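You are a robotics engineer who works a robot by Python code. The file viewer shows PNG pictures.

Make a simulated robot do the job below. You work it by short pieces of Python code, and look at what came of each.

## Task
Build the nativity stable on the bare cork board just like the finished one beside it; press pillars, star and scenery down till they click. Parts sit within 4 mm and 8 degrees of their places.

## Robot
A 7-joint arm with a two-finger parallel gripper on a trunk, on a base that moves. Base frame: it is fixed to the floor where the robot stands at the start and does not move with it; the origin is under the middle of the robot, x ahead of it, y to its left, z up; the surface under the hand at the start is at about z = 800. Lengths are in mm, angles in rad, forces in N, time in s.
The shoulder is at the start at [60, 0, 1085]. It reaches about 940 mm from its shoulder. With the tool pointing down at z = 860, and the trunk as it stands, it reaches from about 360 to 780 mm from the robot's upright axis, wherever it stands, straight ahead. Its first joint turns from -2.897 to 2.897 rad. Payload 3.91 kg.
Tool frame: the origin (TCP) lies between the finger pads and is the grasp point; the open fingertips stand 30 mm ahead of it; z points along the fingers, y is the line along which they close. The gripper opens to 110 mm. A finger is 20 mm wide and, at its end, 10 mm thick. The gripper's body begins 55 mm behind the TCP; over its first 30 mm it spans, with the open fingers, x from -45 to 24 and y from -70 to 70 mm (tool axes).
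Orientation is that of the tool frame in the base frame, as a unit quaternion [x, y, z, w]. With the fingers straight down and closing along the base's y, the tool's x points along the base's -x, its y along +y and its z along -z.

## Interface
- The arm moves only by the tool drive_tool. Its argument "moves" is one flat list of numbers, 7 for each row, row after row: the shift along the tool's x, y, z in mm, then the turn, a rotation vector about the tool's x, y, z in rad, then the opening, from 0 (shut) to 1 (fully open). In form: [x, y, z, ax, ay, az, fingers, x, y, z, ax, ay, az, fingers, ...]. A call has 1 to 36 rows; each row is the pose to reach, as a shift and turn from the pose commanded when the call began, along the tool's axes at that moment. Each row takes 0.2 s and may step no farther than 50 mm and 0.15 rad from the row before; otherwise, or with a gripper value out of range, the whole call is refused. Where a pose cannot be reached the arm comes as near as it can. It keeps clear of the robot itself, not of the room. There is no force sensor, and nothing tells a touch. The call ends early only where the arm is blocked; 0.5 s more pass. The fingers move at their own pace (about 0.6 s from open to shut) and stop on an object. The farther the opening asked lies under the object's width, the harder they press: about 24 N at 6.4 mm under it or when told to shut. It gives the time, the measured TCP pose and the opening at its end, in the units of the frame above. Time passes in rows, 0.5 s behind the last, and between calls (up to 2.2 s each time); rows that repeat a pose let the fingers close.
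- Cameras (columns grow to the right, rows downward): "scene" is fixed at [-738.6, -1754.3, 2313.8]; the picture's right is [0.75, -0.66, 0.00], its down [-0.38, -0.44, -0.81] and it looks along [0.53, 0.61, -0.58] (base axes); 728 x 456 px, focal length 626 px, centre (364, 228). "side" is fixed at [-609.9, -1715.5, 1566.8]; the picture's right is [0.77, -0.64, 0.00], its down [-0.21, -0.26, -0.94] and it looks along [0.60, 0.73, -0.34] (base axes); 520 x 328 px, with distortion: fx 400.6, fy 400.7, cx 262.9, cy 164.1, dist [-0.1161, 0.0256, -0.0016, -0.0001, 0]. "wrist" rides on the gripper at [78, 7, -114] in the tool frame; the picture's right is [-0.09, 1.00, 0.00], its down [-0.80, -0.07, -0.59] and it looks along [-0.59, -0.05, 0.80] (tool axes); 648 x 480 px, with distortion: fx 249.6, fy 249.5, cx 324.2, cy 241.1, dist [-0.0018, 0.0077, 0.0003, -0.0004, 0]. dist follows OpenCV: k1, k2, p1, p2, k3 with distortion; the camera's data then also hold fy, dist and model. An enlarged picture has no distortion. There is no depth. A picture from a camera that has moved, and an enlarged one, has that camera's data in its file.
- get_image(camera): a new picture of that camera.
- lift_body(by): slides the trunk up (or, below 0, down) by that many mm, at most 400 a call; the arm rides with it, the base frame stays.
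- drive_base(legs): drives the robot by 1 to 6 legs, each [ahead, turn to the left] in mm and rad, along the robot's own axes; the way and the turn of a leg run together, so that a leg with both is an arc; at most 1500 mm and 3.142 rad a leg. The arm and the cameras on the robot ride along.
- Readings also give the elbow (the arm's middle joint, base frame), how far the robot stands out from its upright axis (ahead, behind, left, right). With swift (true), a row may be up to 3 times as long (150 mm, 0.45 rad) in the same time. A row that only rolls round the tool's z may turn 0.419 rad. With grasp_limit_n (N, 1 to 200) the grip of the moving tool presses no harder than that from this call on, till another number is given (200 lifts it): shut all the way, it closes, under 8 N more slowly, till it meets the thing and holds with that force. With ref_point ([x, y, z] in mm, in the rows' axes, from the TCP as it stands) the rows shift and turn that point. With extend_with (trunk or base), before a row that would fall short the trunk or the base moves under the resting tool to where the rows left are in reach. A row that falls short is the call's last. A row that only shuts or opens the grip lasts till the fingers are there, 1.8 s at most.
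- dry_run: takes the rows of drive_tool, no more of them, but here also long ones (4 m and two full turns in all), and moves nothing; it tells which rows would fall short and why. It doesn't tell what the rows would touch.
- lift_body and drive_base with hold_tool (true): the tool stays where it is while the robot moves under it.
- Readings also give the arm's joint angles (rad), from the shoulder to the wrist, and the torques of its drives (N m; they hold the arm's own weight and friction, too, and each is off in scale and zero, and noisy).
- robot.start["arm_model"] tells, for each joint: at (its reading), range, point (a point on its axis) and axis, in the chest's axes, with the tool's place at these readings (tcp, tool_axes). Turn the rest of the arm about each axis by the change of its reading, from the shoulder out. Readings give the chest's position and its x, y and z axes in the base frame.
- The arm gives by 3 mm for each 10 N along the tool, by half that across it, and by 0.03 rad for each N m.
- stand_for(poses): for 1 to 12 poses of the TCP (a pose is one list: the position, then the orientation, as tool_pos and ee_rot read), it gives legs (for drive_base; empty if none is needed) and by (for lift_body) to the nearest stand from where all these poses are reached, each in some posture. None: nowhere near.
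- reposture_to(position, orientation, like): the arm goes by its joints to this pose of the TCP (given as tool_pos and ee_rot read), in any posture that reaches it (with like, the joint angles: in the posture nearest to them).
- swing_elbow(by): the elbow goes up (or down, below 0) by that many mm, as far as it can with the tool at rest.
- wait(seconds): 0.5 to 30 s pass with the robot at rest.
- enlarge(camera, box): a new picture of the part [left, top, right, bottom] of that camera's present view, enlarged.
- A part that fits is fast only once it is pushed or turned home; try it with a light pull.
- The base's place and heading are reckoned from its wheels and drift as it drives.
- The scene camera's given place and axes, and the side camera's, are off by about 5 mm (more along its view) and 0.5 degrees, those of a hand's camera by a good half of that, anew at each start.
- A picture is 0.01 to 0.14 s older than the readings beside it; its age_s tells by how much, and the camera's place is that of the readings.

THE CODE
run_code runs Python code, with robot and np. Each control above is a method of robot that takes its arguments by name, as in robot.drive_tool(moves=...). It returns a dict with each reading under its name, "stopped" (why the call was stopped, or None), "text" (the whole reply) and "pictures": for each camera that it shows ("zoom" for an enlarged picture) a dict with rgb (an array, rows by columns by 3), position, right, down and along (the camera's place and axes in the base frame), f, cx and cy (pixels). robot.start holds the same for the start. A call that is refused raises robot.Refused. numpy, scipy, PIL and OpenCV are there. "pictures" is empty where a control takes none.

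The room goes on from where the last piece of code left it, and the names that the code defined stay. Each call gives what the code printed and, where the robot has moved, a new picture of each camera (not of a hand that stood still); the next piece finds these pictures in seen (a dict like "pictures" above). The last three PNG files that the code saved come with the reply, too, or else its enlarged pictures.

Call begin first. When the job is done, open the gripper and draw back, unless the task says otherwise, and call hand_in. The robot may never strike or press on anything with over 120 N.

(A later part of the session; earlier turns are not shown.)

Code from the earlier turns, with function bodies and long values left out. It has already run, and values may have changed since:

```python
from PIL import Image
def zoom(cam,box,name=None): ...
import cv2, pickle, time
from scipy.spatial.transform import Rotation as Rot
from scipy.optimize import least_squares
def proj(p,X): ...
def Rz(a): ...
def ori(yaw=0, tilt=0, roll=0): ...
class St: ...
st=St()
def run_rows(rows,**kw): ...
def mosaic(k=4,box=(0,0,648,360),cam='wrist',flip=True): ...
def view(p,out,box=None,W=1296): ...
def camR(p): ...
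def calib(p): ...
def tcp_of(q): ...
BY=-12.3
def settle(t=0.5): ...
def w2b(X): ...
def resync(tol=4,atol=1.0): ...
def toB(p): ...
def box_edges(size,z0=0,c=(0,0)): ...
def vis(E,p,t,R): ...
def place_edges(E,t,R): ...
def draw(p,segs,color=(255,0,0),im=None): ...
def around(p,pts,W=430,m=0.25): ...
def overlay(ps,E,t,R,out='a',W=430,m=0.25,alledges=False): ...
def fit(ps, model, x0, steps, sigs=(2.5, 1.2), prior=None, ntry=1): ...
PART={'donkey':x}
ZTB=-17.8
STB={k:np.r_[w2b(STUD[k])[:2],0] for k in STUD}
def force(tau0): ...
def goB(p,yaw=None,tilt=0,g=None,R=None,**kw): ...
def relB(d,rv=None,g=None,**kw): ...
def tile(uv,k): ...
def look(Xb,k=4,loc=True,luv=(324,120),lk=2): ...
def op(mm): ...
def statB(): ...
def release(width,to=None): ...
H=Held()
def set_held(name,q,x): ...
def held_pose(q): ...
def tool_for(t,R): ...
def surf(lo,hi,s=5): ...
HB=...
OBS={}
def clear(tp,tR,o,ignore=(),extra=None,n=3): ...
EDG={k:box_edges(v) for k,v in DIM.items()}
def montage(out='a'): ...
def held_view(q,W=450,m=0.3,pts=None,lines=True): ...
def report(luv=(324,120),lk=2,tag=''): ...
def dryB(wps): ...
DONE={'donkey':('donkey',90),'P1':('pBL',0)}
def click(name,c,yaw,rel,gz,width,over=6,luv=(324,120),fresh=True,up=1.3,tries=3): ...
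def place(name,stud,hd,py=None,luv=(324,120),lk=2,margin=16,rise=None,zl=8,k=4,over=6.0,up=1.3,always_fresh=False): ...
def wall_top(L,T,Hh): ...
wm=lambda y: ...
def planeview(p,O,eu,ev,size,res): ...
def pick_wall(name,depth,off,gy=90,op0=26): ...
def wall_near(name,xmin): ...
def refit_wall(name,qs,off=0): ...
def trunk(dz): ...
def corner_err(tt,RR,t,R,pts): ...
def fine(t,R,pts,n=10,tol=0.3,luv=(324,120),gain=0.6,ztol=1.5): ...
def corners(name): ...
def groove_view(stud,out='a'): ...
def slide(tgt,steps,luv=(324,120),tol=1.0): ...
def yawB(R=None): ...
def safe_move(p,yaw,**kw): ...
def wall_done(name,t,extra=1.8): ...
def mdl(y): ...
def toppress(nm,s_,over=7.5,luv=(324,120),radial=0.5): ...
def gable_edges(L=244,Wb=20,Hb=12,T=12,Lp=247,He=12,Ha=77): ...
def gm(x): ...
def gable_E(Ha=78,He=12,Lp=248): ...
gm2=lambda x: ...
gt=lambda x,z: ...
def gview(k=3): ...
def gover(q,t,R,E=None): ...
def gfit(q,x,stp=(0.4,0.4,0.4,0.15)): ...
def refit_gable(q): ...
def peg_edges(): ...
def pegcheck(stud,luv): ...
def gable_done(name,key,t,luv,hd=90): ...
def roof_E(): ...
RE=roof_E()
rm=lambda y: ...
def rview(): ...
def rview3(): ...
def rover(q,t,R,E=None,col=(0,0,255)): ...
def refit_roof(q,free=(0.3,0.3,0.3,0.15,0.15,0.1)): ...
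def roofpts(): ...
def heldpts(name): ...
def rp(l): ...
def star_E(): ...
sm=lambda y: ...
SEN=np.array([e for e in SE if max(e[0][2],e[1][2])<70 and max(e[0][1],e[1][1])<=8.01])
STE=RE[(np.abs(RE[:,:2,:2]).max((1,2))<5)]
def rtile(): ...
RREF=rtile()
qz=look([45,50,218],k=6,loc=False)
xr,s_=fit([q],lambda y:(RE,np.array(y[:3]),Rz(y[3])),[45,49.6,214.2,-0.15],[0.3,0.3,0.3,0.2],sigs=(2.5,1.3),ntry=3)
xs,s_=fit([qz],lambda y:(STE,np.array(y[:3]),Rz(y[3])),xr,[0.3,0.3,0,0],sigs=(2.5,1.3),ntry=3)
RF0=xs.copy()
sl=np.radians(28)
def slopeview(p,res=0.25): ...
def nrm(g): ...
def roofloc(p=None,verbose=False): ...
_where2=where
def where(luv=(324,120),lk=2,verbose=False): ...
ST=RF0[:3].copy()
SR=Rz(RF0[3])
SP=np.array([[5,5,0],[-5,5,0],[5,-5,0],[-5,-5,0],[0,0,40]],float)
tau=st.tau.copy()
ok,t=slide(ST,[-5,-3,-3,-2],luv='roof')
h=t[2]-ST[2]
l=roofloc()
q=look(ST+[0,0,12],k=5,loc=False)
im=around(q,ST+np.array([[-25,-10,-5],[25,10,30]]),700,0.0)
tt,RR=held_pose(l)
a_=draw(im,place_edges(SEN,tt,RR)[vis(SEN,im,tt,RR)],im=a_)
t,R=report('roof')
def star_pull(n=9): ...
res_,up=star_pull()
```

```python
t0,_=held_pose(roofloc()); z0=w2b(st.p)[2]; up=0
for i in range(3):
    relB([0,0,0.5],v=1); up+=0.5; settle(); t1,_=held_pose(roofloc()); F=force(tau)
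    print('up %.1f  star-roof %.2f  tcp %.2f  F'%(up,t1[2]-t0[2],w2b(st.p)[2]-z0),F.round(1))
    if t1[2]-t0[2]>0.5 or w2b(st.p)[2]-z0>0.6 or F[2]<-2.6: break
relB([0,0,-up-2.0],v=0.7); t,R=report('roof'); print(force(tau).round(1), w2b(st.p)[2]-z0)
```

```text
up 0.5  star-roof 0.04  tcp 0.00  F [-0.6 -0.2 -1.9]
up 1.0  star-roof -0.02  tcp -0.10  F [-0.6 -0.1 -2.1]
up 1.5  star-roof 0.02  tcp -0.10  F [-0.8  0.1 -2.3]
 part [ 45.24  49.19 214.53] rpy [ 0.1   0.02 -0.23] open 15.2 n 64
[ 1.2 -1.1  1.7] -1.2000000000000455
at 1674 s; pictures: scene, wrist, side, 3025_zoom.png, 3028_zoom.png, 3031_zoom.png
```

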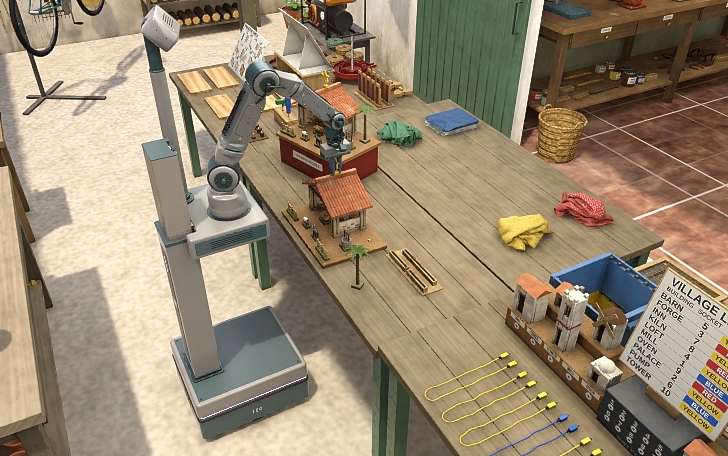

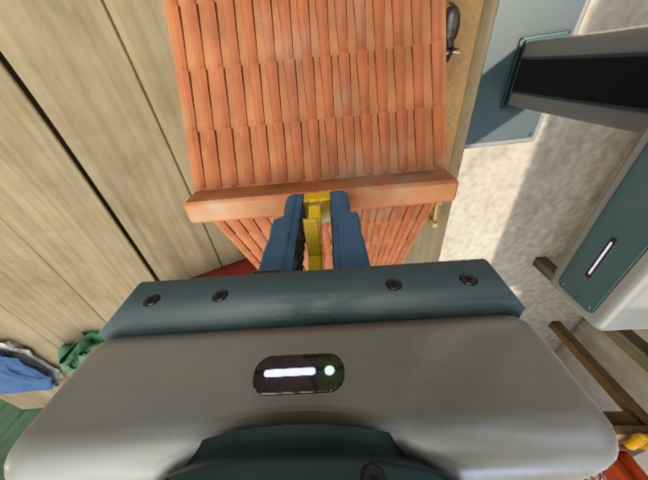

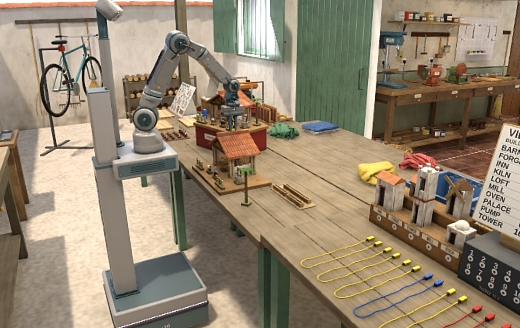

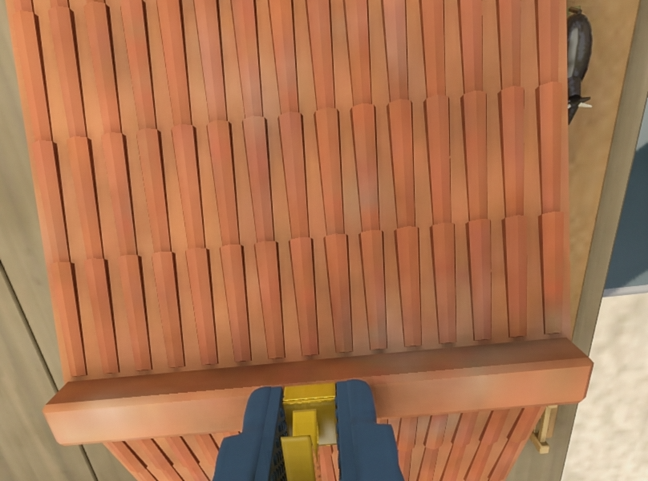

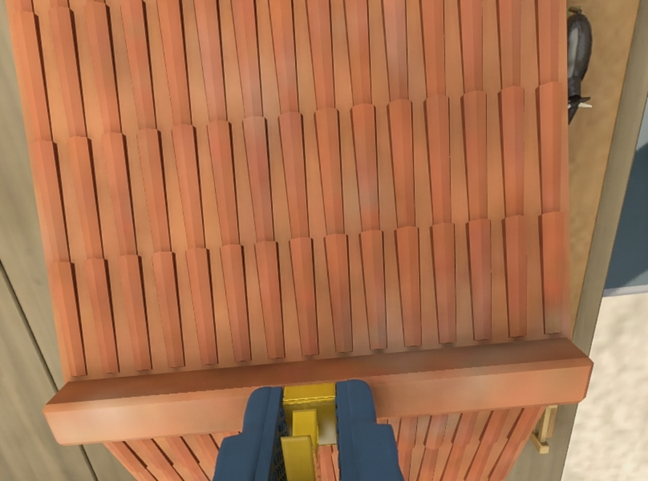

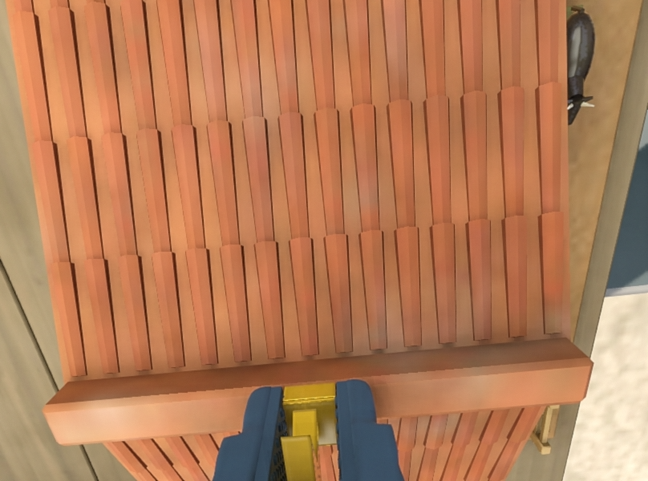

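```python
release(16,36); trunk(10); trunk(st.r['trunk travel left (down, up)'][1]-1); relB([0,0,95],v=12); settle(); st.yaw=yawB(); statB()
OBS['star']=[(45.2,49.5,0,16,16,214,226),(45.2,49.5,0,8,52,226,293)]; DONE['star']=(ST,0)
safe_move([0,50,365],45,g=op(70)); safe_move([-30,50,345],0); settle()
q=rview3(); l=where((300,70),verbose=True)
for k_ in('position','right','down','along'): q[k_]=l[k_]
RE_=RE[(np.abs(RE[:,:2,:2]).max((1,2))>5)]
xr,s_=fit([q],lambda y:(RE_,np.array(y[:3]),Rz(y[3])),[45.3,49.6,214,-0.1],[0.4,0.4,0.3,0.2],sigs=(2.5,1.3),ntry=3); print('roof',xr.round(2),s_)
E=box_edges((16,16,12)); im=rover(q,xr[:3],Rz(xr[3]),RE_); Image.fromarray(im).save('a.png')
```

```text
released: opening 35.8
TCP_b [ 44.4  51.  355.8] cmd [ 44.7  51.5 355.7] rot err [-0.07 -0.07 -0.  ] open 35.8 q [ 0.36  0.23  0.36  1.9  -0.1   1.03 -1.52]
loc n 253 res mm 0.05 d [ 0.41 -0.01  0.52] [-0.02 -0.05 -0.03]
roof [ 45.46  49.88 213.61  -0.15] 25.1595593442107
at 1684 s; pictures: scene, wrist, side, a.png
```

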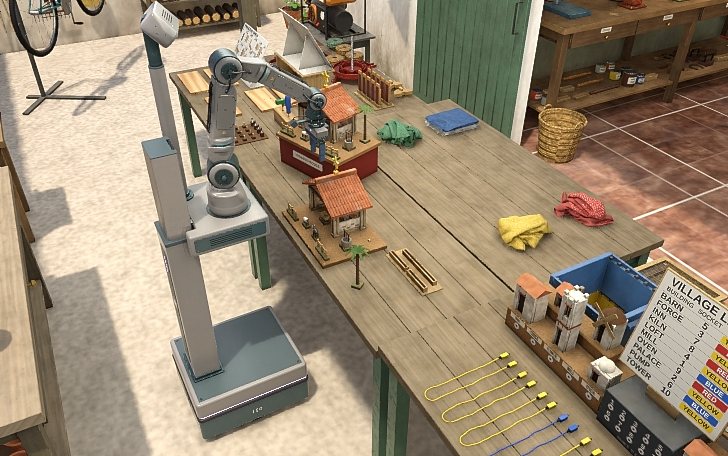

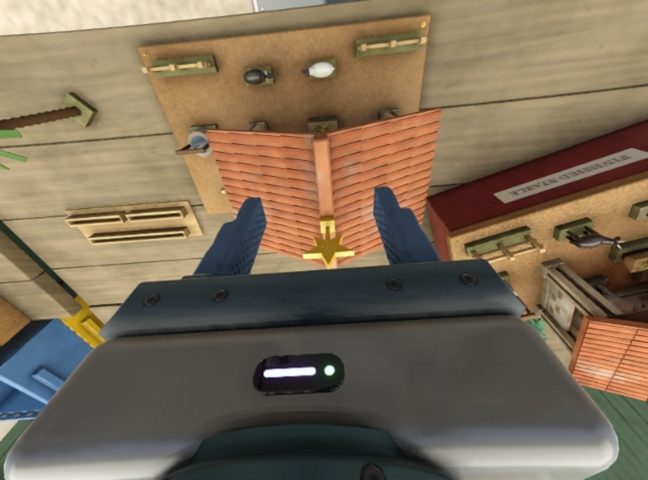

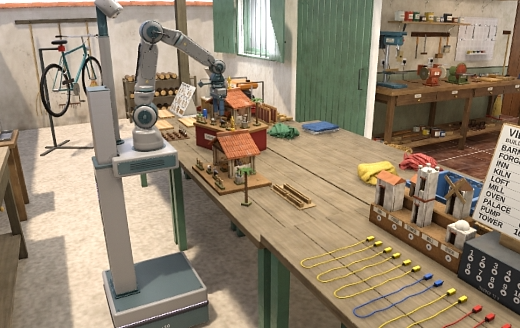

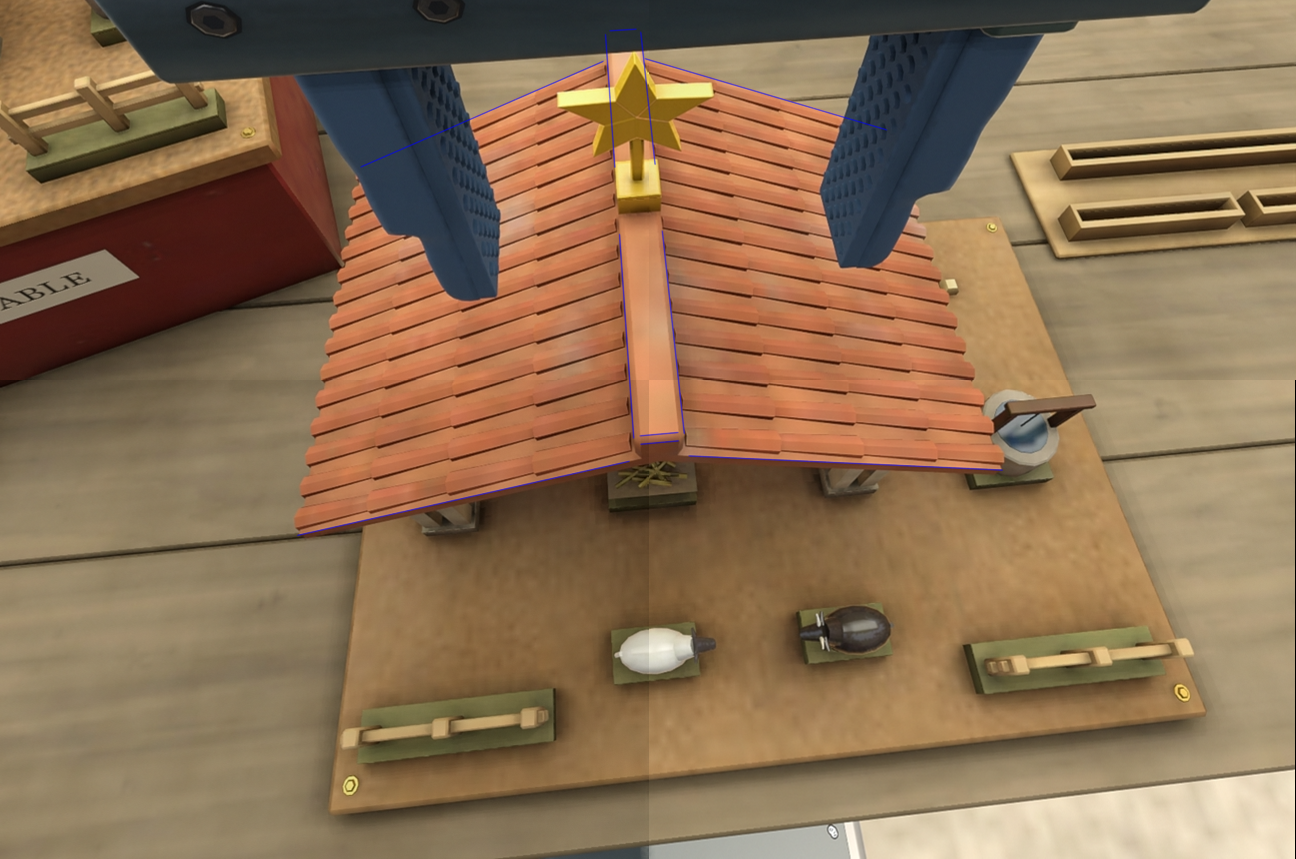

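```python
xp=PART['palm'].copy(); TH=44
def palm_tool(c,az,th=TH,zc=1.8,fw=0.0):
    # c: centre of the base's underside; the pads' contact patch is centred on the base
    R=ori(az,th); f=np.array([np.cos(np.radians(az)),np.sin(np.radians(az)),0])
    low=R@np.array([10,0,30.]); tp=np.array(c,float)+[0,0,zc]-low+f*fw
    return tp,R
def palmobs(c,yaw): return [(c[0],c[1],yaw,14,14,c[2]+12,c[2]+160),(c[0],c[1],0,86,86,c[2]+148,c[2]+173),(c[0],c[1],45,86,86,c[2]+148,c[2]+173)]
keep=OBS['palm']
for az in(36.66,126.66,-53.34):
    OBS['palm']=palmobs(xp[:3],xp[3]); tp,R=palm_tool(xp[:3],az); print('pick',az,tp.round(1),clear(tp,R,54,n=5))
    pre=tp-R[:,2]*70
    dryB([(np.array([-60,-150,380]),ori(az/2)),(pre+[0,0,200],R),(pre,R),(tp,R),(tp+[0,0,90],R)])
OBS['palm']=palmobs(STB['palm'],0); tp,R=palm_tool(STB['palm'],90); print('place',tp.round(1),clear(tp,R,54,n=6))
dryB([(np.array([-60,-150,380]),ori(45)),(tp+[0,-100,200],R),(tp+[0,0,40],R),(tp-[0,0,6],R),(tp-R[:,2]*70,R)])
OBS['palm']=keep
print([ (np.round(j['range'],2).tolist()) for j in robot.start['arm_model']['joints']] if 'joints' in robot.start['arm_model'] else robot.start['arm_model'])
```

```text
pick 36.66 [ -78.4 -361.6   12.5] [('table', 1.8), ('palm', 12.6), ('board', 106.2), ('fence1', 127.5), ('rack', 145.2)]
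every row is in reach
pick 126.66 [ -59.3 -364.4   12.5] [('table', 1.8), ('palm', 12.6), ('rack', 81.4), ('board', 110.8), ('fence1', 141.3)]
would fall short: row 2, 3 (row 2: joint 6 at its end (1 is at the shoulder); short by 32.0 mm and 0.157 rad; another posture of the arm reaches the last pose; with extend_with the robot looks for a place from which the rows are in reach)
pick -53.34 [ -75.6 -342.5   12.5] [('table', 1.8), ('palm', 12.6), ('board', 16.0), ('fence1', 29.9), ('well', 83.5)]
every row is in reach
place [  87.8 -168.3   30.3] [('board', 1.8), ('palm', 11.2), ('table', 19.6), ('well', 27.1), ('rack', 39.0), ('P3', 66.5)]
every row is in reach
{'at': [-0.3906, 0.1782, -0.11554, 1.95128, 0.02426, 1.01334, 0.26407], 'range': [[-2.86234, 2.86234], [-1.46608, 2.05949], [-2.56563, 2.56563], [0.03491, 2.56563], [-2.86234, 2.86234], [-2.00713, 2.00713], [-3.00197, 3.00197]], 'point': [[60.0, -0.1, -159.9], [60.0, -0.1, 0.1], [78.6, 7.6, 112.3], [158.0, 35.5, 367.4], [268.9, 66.4, 340.2], [463.8, 119.2, 214.4], [463.8, 119.2, 144.4]], 'axis': [[0.0, 0.0001, -1.0], [-0.3808, 0.9247, 0.0001], [0.1638, 0.0674, 0.9842], [-0.2733, 0.9617, -0.0203], [0.8193, 0.2216, -0.5289], [-0.261, 0.9653, 0.0002], [0.0, 0.0003, -1.0]], 'slides': [False, False, False, False, False, False, False], 'tcp': [463.8, 119.2, 9.4], 'tool_axes': [[-1.0, 0.0, 0.0], [0.0, 1.0, 0.0003], [0.0, 0.0003, -1.0]]}
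at 1684 s; pictures: scene, wrist, side
```

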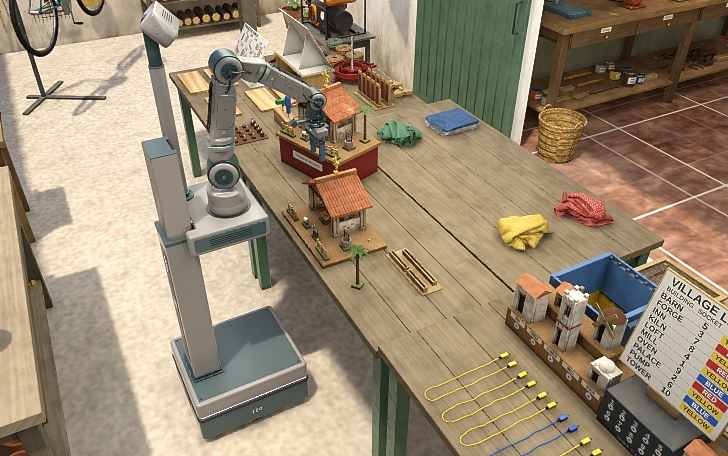

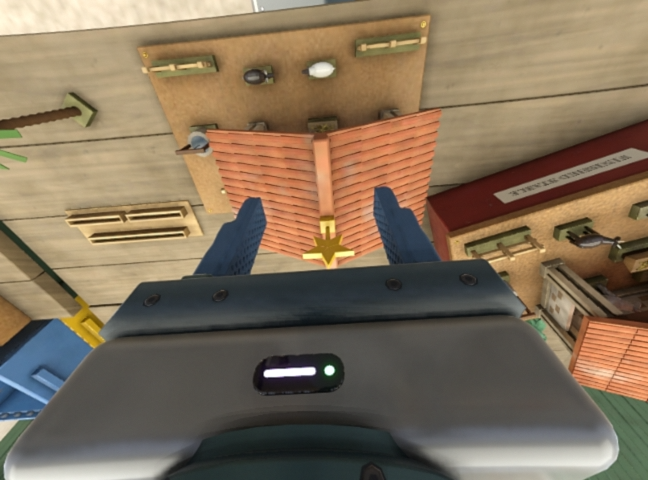

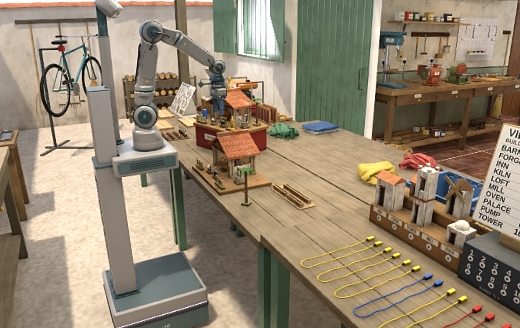

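```python
TH=50
def curB(): return w2b(st.cp),Rz(BY).T@st.cR
def pmove(p,R,g=None,v=30,minc=8,ignore=(),extra=None,wv=0.1):
    p0,Ra=curB(); rv=Rot.from_matrix(Ra.T@R).as_rotvec(); assert np.linalg.norm(rv)<2.0; p=np.array(p,float)
    n=int(max(6,np.linalg.norm(p-p0)/25,np.linalg.norm(rv)/0.12)); o=max(st.open,110*(g or 0))
    c=min((clear(p0+(p-p0)*i/n,Ra@Rot.from_rotvec(rv*i/n).as_matrix(),o,ignore,extra,1)[0][::-1]+(i,)) for i in range(n+1))
    assert c[0]>=minc,('clearance',c)
    ok=goB(p,R=R,g=g,v=v,wv=wv); assert ok; assert not resync(6,1.5); st.yaw=yawB(); return c
for z in range(-55,-260,-20):
    m=(HB[:,2]<=z)&(HB[:,2]>z-20)
    if m.any(): print(z,HB[m].min(0)[:2],HB[m].max(0)[:2])
OBS['palm']=palmobs(xp[:3],xp[3])+[(xp[0],xp[1],xp[3],36,36,ZTB,ZTB+12)]
AZ=36.66; tpP,RPk=palm_tool(xp[:3],AZ,TH); fw=Rz(AZ)@[1,0,0]
print(clear(tpP,RPk,56,n=4))
print(pmove([-110,-250,360],ori(20,10),g=op(60)))
print(pmove(tpP-fw*75+[0,0,190],ori(AZ,25))); settle(); statB()
qp0=look(xp[:3]+[0,0,6],k=4,loc=False)
print(pmove(tpP-fw*60+[0,0,70],RPk,v=20)); settle(); statB()
qp1=look(xp[:3]+[0,0,6],k=4,loc=False)
E=box_edges((36,36,12)); overlay([qp0,qp1],E,xp[:3],Rz(xp[3]),out='a',W=640,m=0.5); None
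```

```text
-55 [-45. -56.] [24. 56.]
-75 [-45. -56.] [24. 56.]
-95 [-45. -56.] [104.  56.]
-115 [-36.932 -36.998] [104.     36.952]
-135 [-49.988 -49.974] [104.     49.997]
-155 [-49.988 -49.974] [50.    49.997]
-175 [-49.988 -49.974] [50.    49.997]
-195 [-49.988 -49.974] [50.    49.997]
-215 [-49.988 -49.974] [50.    49.997]
-235 [-49.988 -49.974] [50.    49.997]
[('table', 1.8), ('palm', 10.0), ('board', 106.3), ('fence1', 127.3)]
(65.6, 'star', 0)
(31.0, 'palm', 9)
TCP_b [-138.9 -411.9  200.7] cmd [-140.9 -408.1  200.9] rot err [ 0.03 -0.03  0.05] open 59.8 q [ 1.21  0.74 -0.05  1.6   0.54  1.02 -2.22]
(11.4, 'palm', 3)
TCP_b [-127.4 -400.2   80.2] cmd [-128.9 -399.1   80.9] rot err [-0.1  -0.11  0.18] open 59.8 q [ 1.44  1.11  0.15  1.45  0.74  1.12 -2.49]
at 1692 s; pictures: scene, wrist, side, a.png
```

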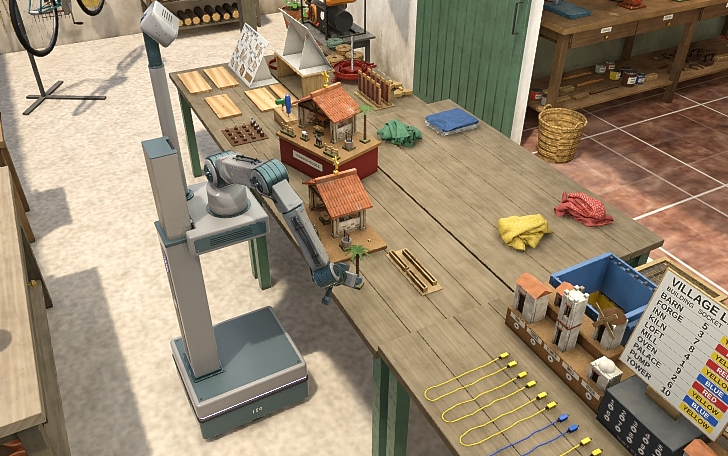

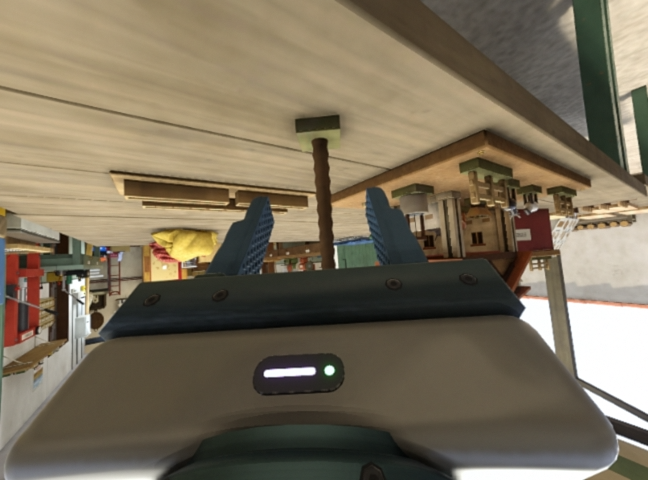

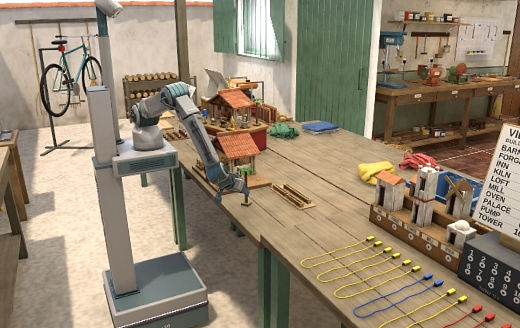

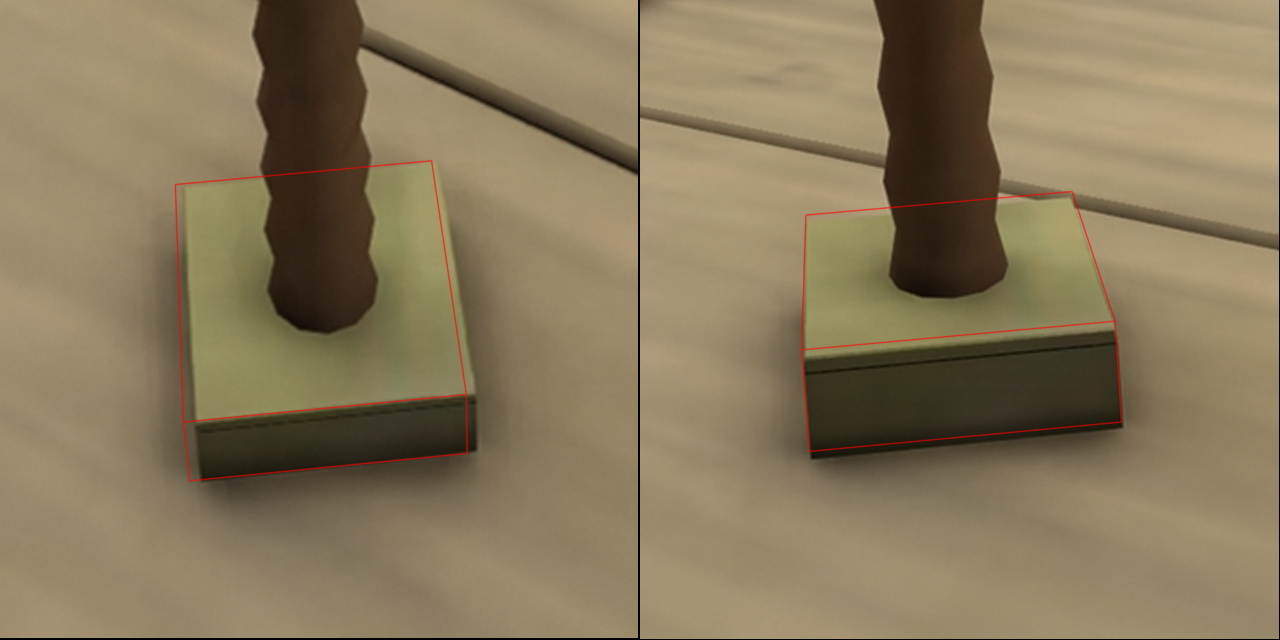

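```python
PE=box_edges((36,36,12)); EDG['palm']=PE; pmd=lambda y:(PE,np.array(y[:3]),Rz(y[3]))
def pfit(qs,x,stp=(0.5,0.5,0.4,0.5)):
    y,s_=fit(qs,pmd,x,stp,sigs=(4,2.0,1.3),ntry=4); print('palm fit',y.round(2),round(s_,1)); return y
x0=np.array([*xp[:3],AZ]); pfit([qp0],x0,(0.5,0.5,0,0.5)); xa=pfit([qp1],x0+[0,0,-1,0]); xb=pfit([qp1],x0,(0.5,0.5,0,0.5))
tp,tR=tcp_of(qp1); tg_,Rt_=palm_tool(xa[:3],xa[3],TH); print(tg_-tp, np.degrees(Rot.from_matrix(Rt_@tR.T).as_rotvec()))
relB(tg_-tp-fw*18+[0,0,18],np.degrees(Rot.from_matrix(Rt_@tR.T).as_rotvec()),v=10); settle(); statB()
qp2=look(xa[:3]+[0,0,6],k=4,loc=False); xc=pfit([qp2],xa); pfit([qp2],np.r_[xa[:2],ZTB,xa[3]],(0.5,0.5,0,0.5))
overlay([qp1,qp2],PE,xc[:3],Rz(xc[3]),out='a',W=700,m=0.4); None
```

```text
palm fit [ -66.89 -354.49  -17.8    37.14] 7.1
palm fit [ -67.05 -353.42  -18.93   36.43] 6.4
palm fit [ -68.81 -354.43  -17.8    37.08] 6.2
[ 46.696  36.983 -70.956] [-0.007  0.233 -0.422]
TCP_b [ -95.2 -375.5   26.9] cmd [ -96.6 -372.9   28. ] rot err [-0.32 -0.06  0.03] open 59.8 q [ 1.4   1.2   0.19  1.47  0.77  1.   -2.53]
palm fit [ -66.9  -354.    -18.54   37.39] 7.0
palm fit [ -68.33 -355.08  -17.8    36.99] 6.2
at 1694 s; pictures: scene, wrist, side, a.png
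```

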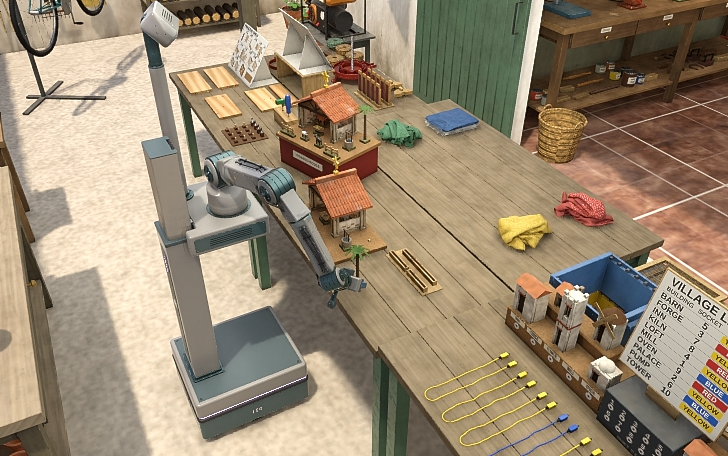

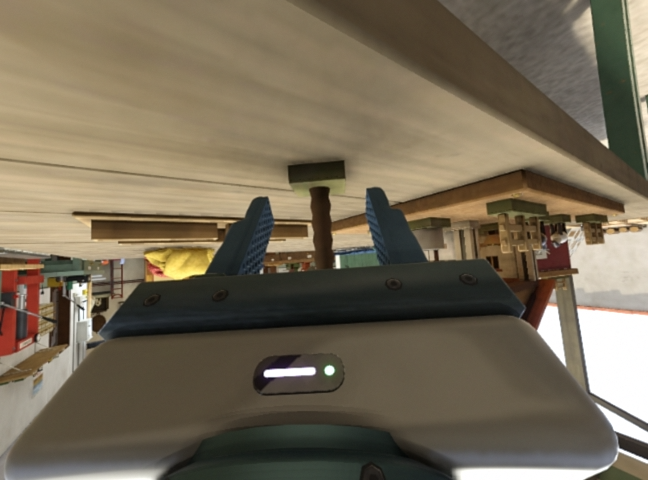

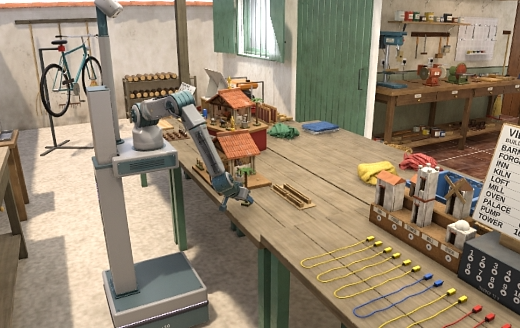

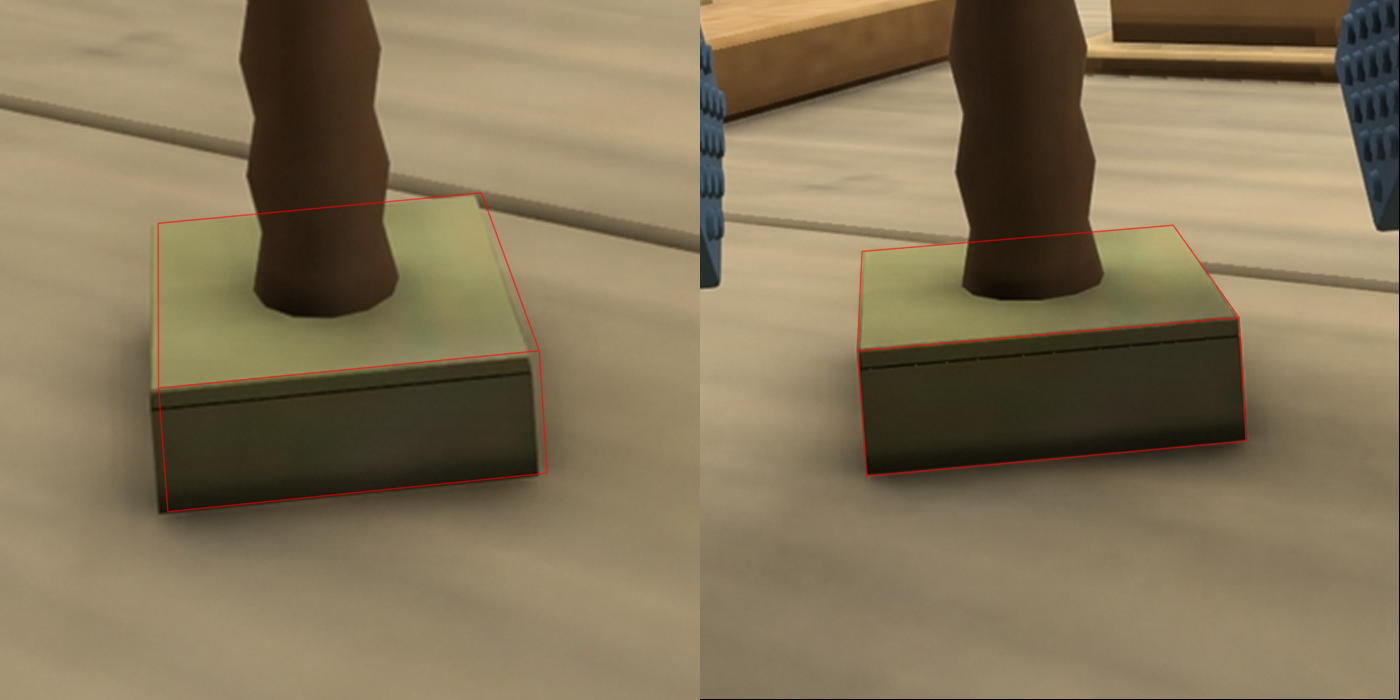

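```python
tp,tR=tcp_of(qp2); xc[3]=37.1; tg_,Rt_=palm_tool(xc[:3],xc[3],TH,zc=2.0,fw=1.2); d=tg_-tp; print(d)
relB(d+[0,0,3],np.degrees(Rot.from_matrix(Rt_@tR.T).as_rotvec())*0.7,g=op(52),v=6); settle()
for i in range(3):
    qp3=look(xc[:3]+[0,0,6],k=4,loc=False); xd=pfit([qp3],xc); tp,tR=tcp_of(qp3)
    tg_,Rt_=palm_tool(xd[:3],37.1,TH,zc=2.0,fw=1.2); d=tg_-tp; rv=np.degrees(Rot.from_matrix(Rt_@tR.T).as_rotvec()); print('err',Rz(AZ).T@d,rv.round(2))
    assert np.linalg.norm(d)<6
    dl=Rz(AZ).T@d
    if abs(dl[1])<0.5 and abs(dl[2])<0.6 and abs(dl[0])<1.2: break
    relB(d*0.85,rv*0.6,v=2); settle()
overlay([qp3],PE,xd[:3],Rz(xd[3]),out='a',W=800,m=0.5); None
```

```text
[ 15.269  11.991 -17.315]
palm fit [ -67.4  -353.76  -18.29   37.32] 6.9
err [ 0.568  0.12  -2.516] [-0.15  0.14  0.25]
palm fit [ -67.18 -353.73  -18.46   37.44] 7.1
err [ 0.77   0.276 -1.416] [-0.14  0.15  0.16]
palm fit [ -67.48 -354.27  -18.32   37.46] 7.1
err [-0.344 -0.121  0.214] [-0.16  0.16  0.24]
at 1698 s; pictures: scene, wrist, side, a.png
```

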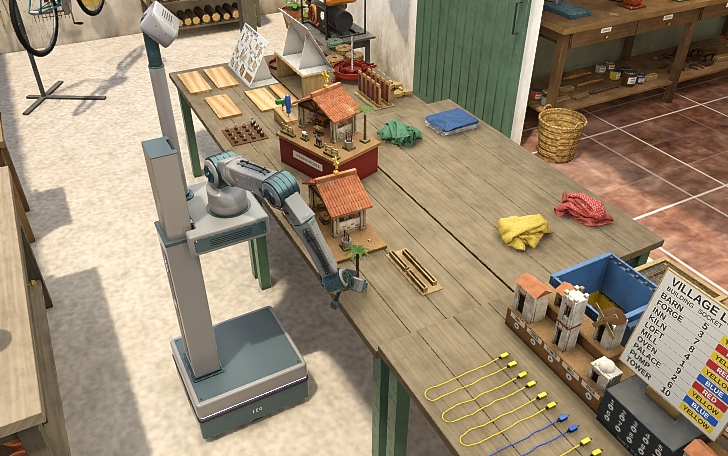

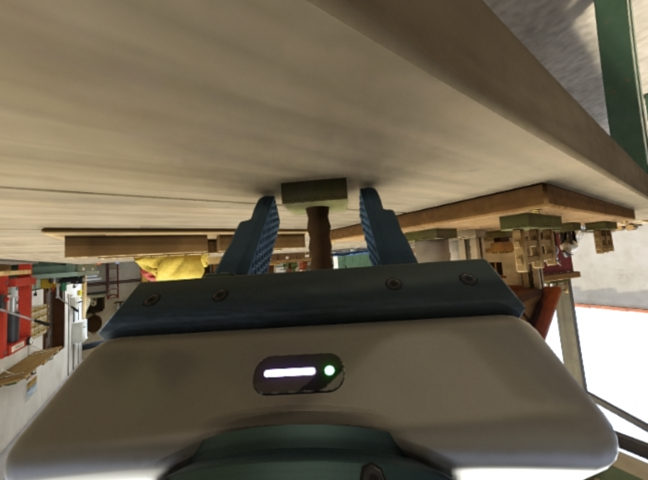

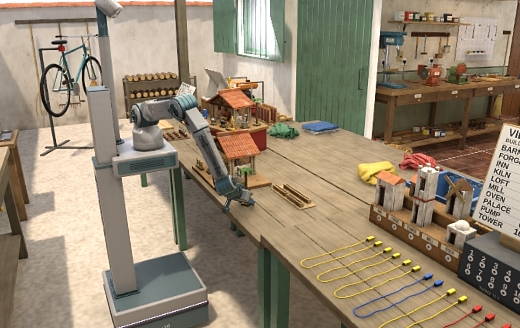

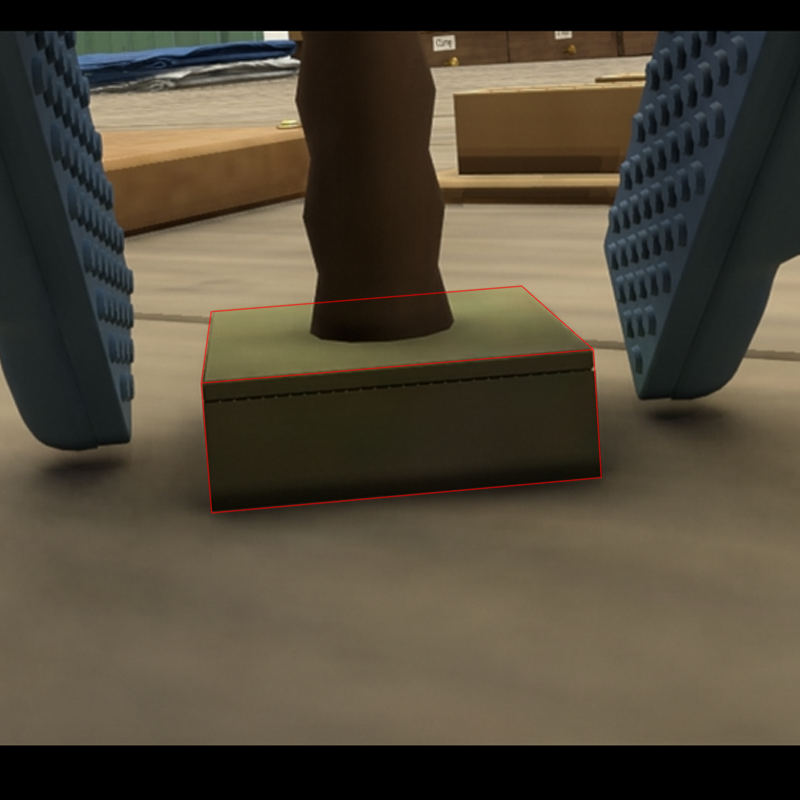

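```python
run_rows([(st.cp.copy(),st.cR.copy(),op(a)) for a in (48,44,41,39,38,37,36,35,34,32,29)]+[(st.cp.copy(),st.cR.copy(),0.0)]*2,grasp_limit_n=200); settle(); print(st.open)
qp4=look(xd[:3]+[0,0,14],k=4,loc=False); tp,tR=tcp_of(qp4); x0=xd.copy(); x0[3]=yawB(tR)
xe=pfit([qp4],x0,(0.4,0.4,0.3,0)); set_held('palm',qp4,xe); H.E=PE; H.w=36
print('pre-grip estimate in tool',tcp_of(qp3)[1].T@(xd[:3]-tcp_of(qp3)[0]))
st.ims=[held_view(qp4,620,0.45)]
relB([0,0,4],v=1.5); relB([0,0,12],v=4); settle(1.0); qp5=look(held_pose(qp4)[0]+[0,0,30],k=4,loc=False); st.ims.append(held_view(qp5,620,0.45)); montage(); print(st.open)
z_=zoom('side',[215,160,275,215],'b.png')
```

```text
35.4
palm fit [ -65.76 -353.23  -18.75   36.94] 5.8
in tool [12.04 -0.19 31.19]
pre-grip estimate in tool [12.478 -0.07  29.916]
35.4
at 1704 s; pictures: scene, wrist, side, a.png, b.png
```

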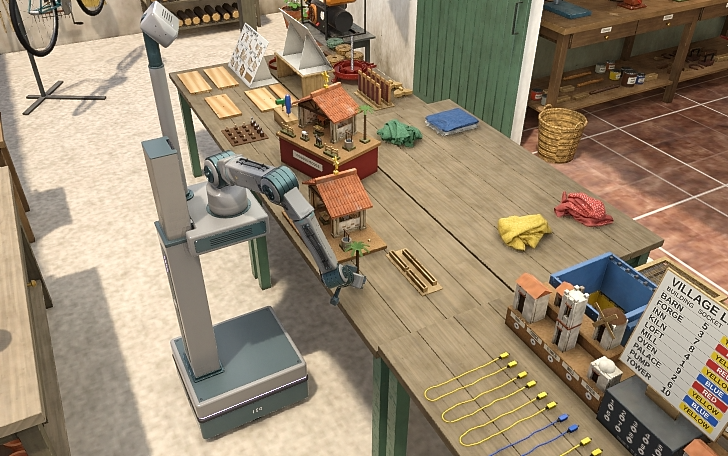

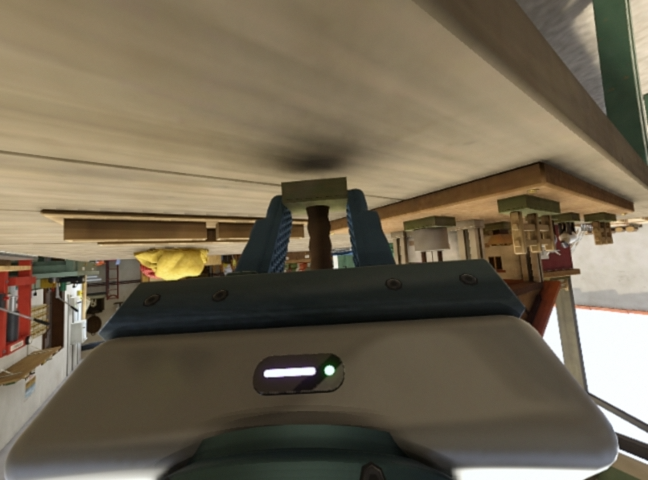

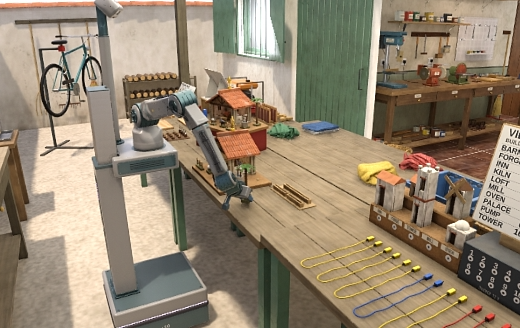

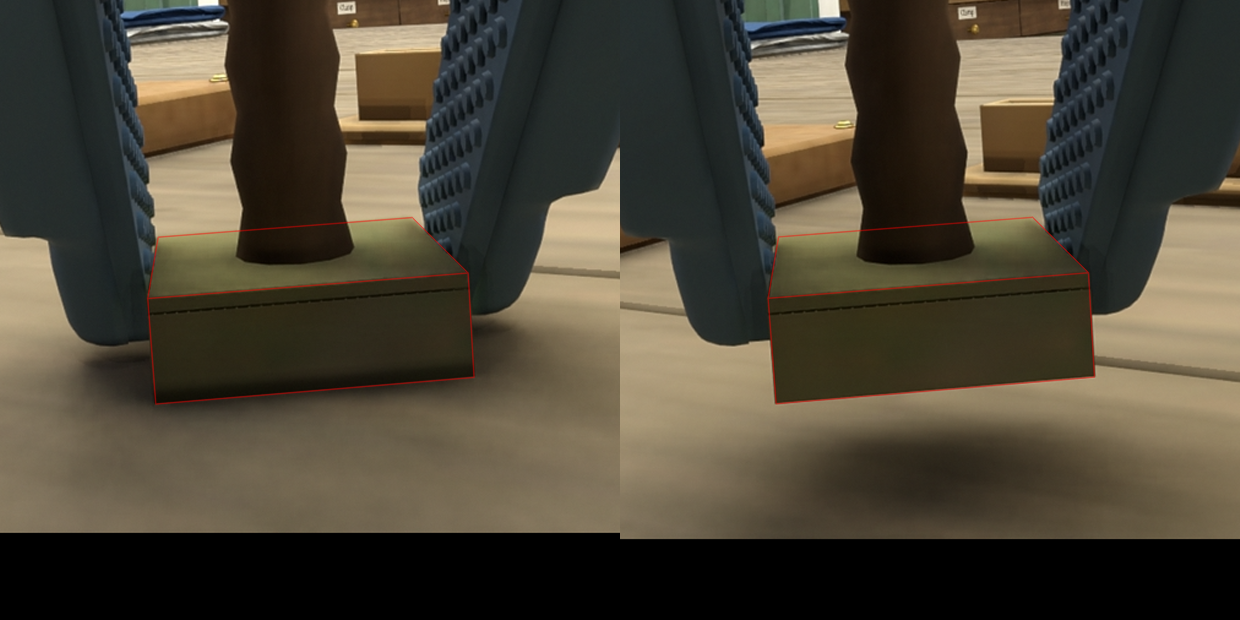

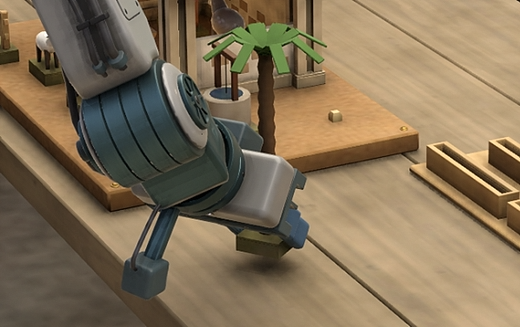

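```python
def toolview(q,Ht):
    tp,tR=tcp_of(q); t=tp+tR@Ht; R=tR@H.R
    return planeview(q,t+R@[-18,0,16],R@[0,-1,0],R@[0,0,-1],(50,50),0.08)
Hpre=tcp_of(qp3)[1].T@(xd[:3]-tcp_of(qp3)[0])
ims=[toolview(q_,Hpre) for q_ in(qp3,qp4,qp5)]
for im in ims:
    g=im.astype(float).sum(2); c0=im.shape[1]//2
    prof=np.abs(np.diff(cv2.GaussianBlur(g[c0+170:c0+190].mean(0)[None],(0,0),1.5)[0])); L_=60+np.argmax(prof[60:120]); R_=500+np.argmax(prof[500:570])
    pv=np.abs(np.diff(cv2.GaussianBlur(g[:,c0+100:c0+180].mean(1)[None],(0,0),1.5)[0])); T_=c0+30+np.argmax(pv[c0+30:c0+65]); B_=c0+180+np.argmax(pv[c0+180:c0+230])
    tr=np.abs(np.diff(cv2.GaussianBlur(g[60:70].mean(0)[None],(0,0),1.5)[0])); a_=180+np.argmax(tr[180:280]); b_=340+np.argmax(tr[340:440])
    print('width %.2f centre %.2f top %.2f bottom %.2f trunk %.2f %.2f'%((R_-L_)*.08,((R_+L_)/2+.5-c0)*.08,16-(T_+.5-c0)*.08,16-(B_+.5-c0)*.08,(a_-c0)*.08,(b_-c0)*.08))
Image.fromarray(np.clip(np.hstack(ims)*1.5,0,255).astype(np.uint8)).save('a.png')
```

```text
width 36.08 centre 0.16 top 12.28 bottom 0.28 trunk -7.36 4.88
width 36.08 centre -0.08 top 11.72 bottom -0.04 trunk -7.44 4.88
width 35.92 centre 0.00 top 11.88 bottom -0.04 trunk -7.44 4.88
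at 1704 s; pictures: a.png
```

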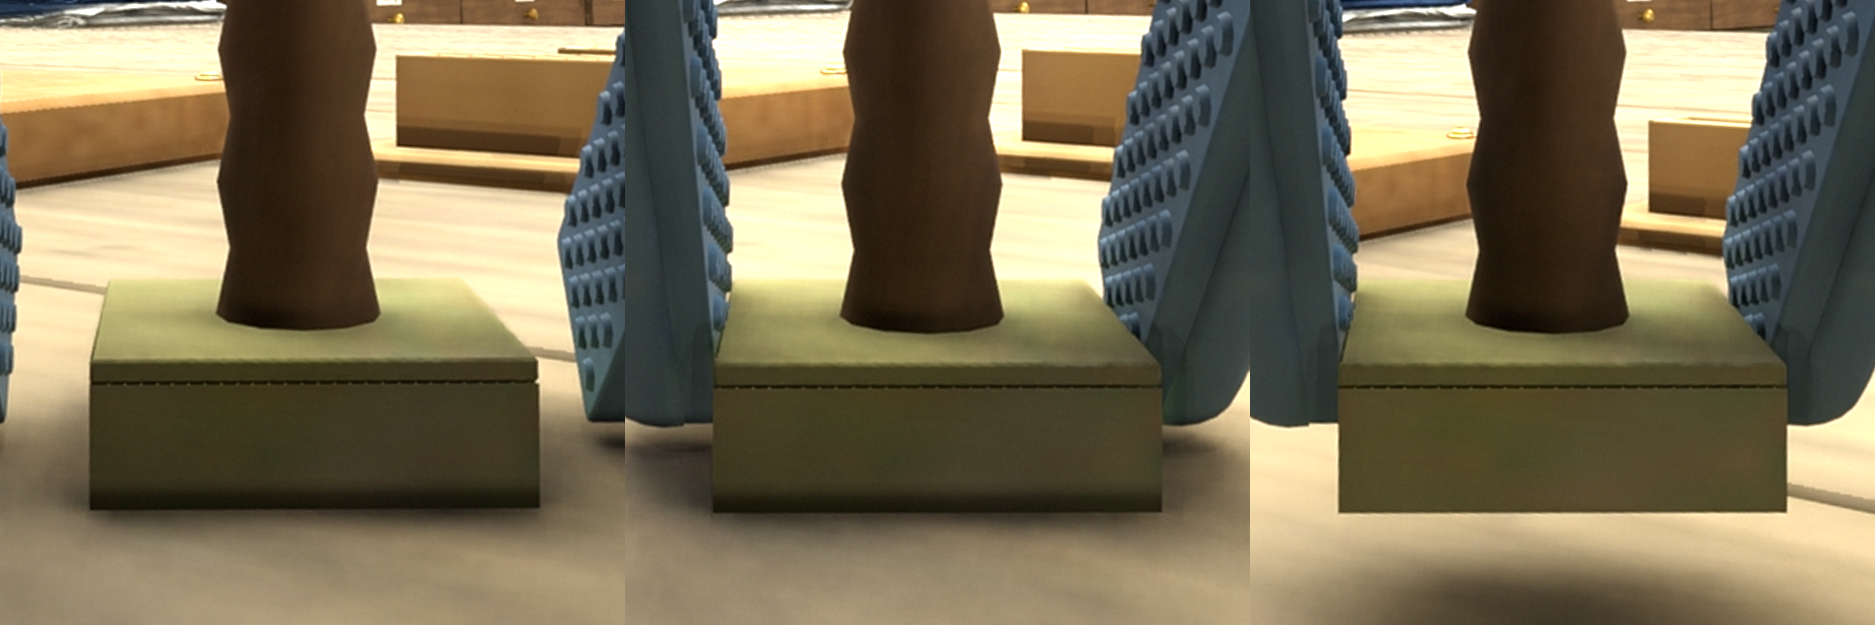

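```python
H.t=Hpre.copy(); del OBS['palm']
def palmpts():
    a=np.linspace(0,2*np.pi,24,endpoint=False); ring=lambda r,z:np.stack([r*np.cos(a),r*np.sin(a),a*0+z],1)
    P=np.vstack([surf([-18,-18,0],[18,18,12])]+[ring(8,z) for z in range(12,160,12)]+[ring(48,150),ring(48,165),ring(28,174)]); return P@H.R.T+H.t
PX=palmpts()
def palm_to(c,az,**kw):
    tp,tR=tool_for(c,Rz(az)); return pmove(tp,tR,extra=PX,**kw)
SP_=STB['palm'].copy()
wps=[([-67,-354,60],37),([20,-330,70],65),([88,-260,70],90),(SP_+[0,0,60],90),(SP_+[0,0,-6],90)]
dryB([tool_for(c,Rz(a)) for c,a in wps])
for c,a in wps[:4]: print(palm_to(c,a,v=15,wv=0.06))
settle(); statB()
q=toB(calib(mosaic(2.5,(194,60,454,250)))); view(q,'a',W=1296)
l=where((324,130),2,verbose=True); print(rp(l),rp(q))
im=toolview(look(held_pose(q)[0]+[0,0,16],k=4,loc=False),H.t); Image.fromarray(im).save('b.png')
```

```text
every row is in reach
(15.1, 'table', 0)
(77.8, 'table', 0)
(64.8, 'rack', 6)
(41.9, 'well', 6)
TCP_b [  88.9 -171.9   88.8] cmd [  87.7 -169.4   88.9] rot err [-0.22  0.07  0.33] open 35.4 q [ 0.84  1.18  0.25  1.25  0.42  1.33 -2.47]
loc n 113 res mm 0.04 d [-0.48  0.34 -0.26] [-0.03  0.01 -0.02]
(array([  88.88, -156.81,   60.29]), array([-0.  ,  0.28, 90.25])) (array([  89.3 , -157.12,   60.64]), array([-0.01,  0.25, 90.28]))
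at 1712 s; pictures: scene, wrist, side, a.png, b.png
```

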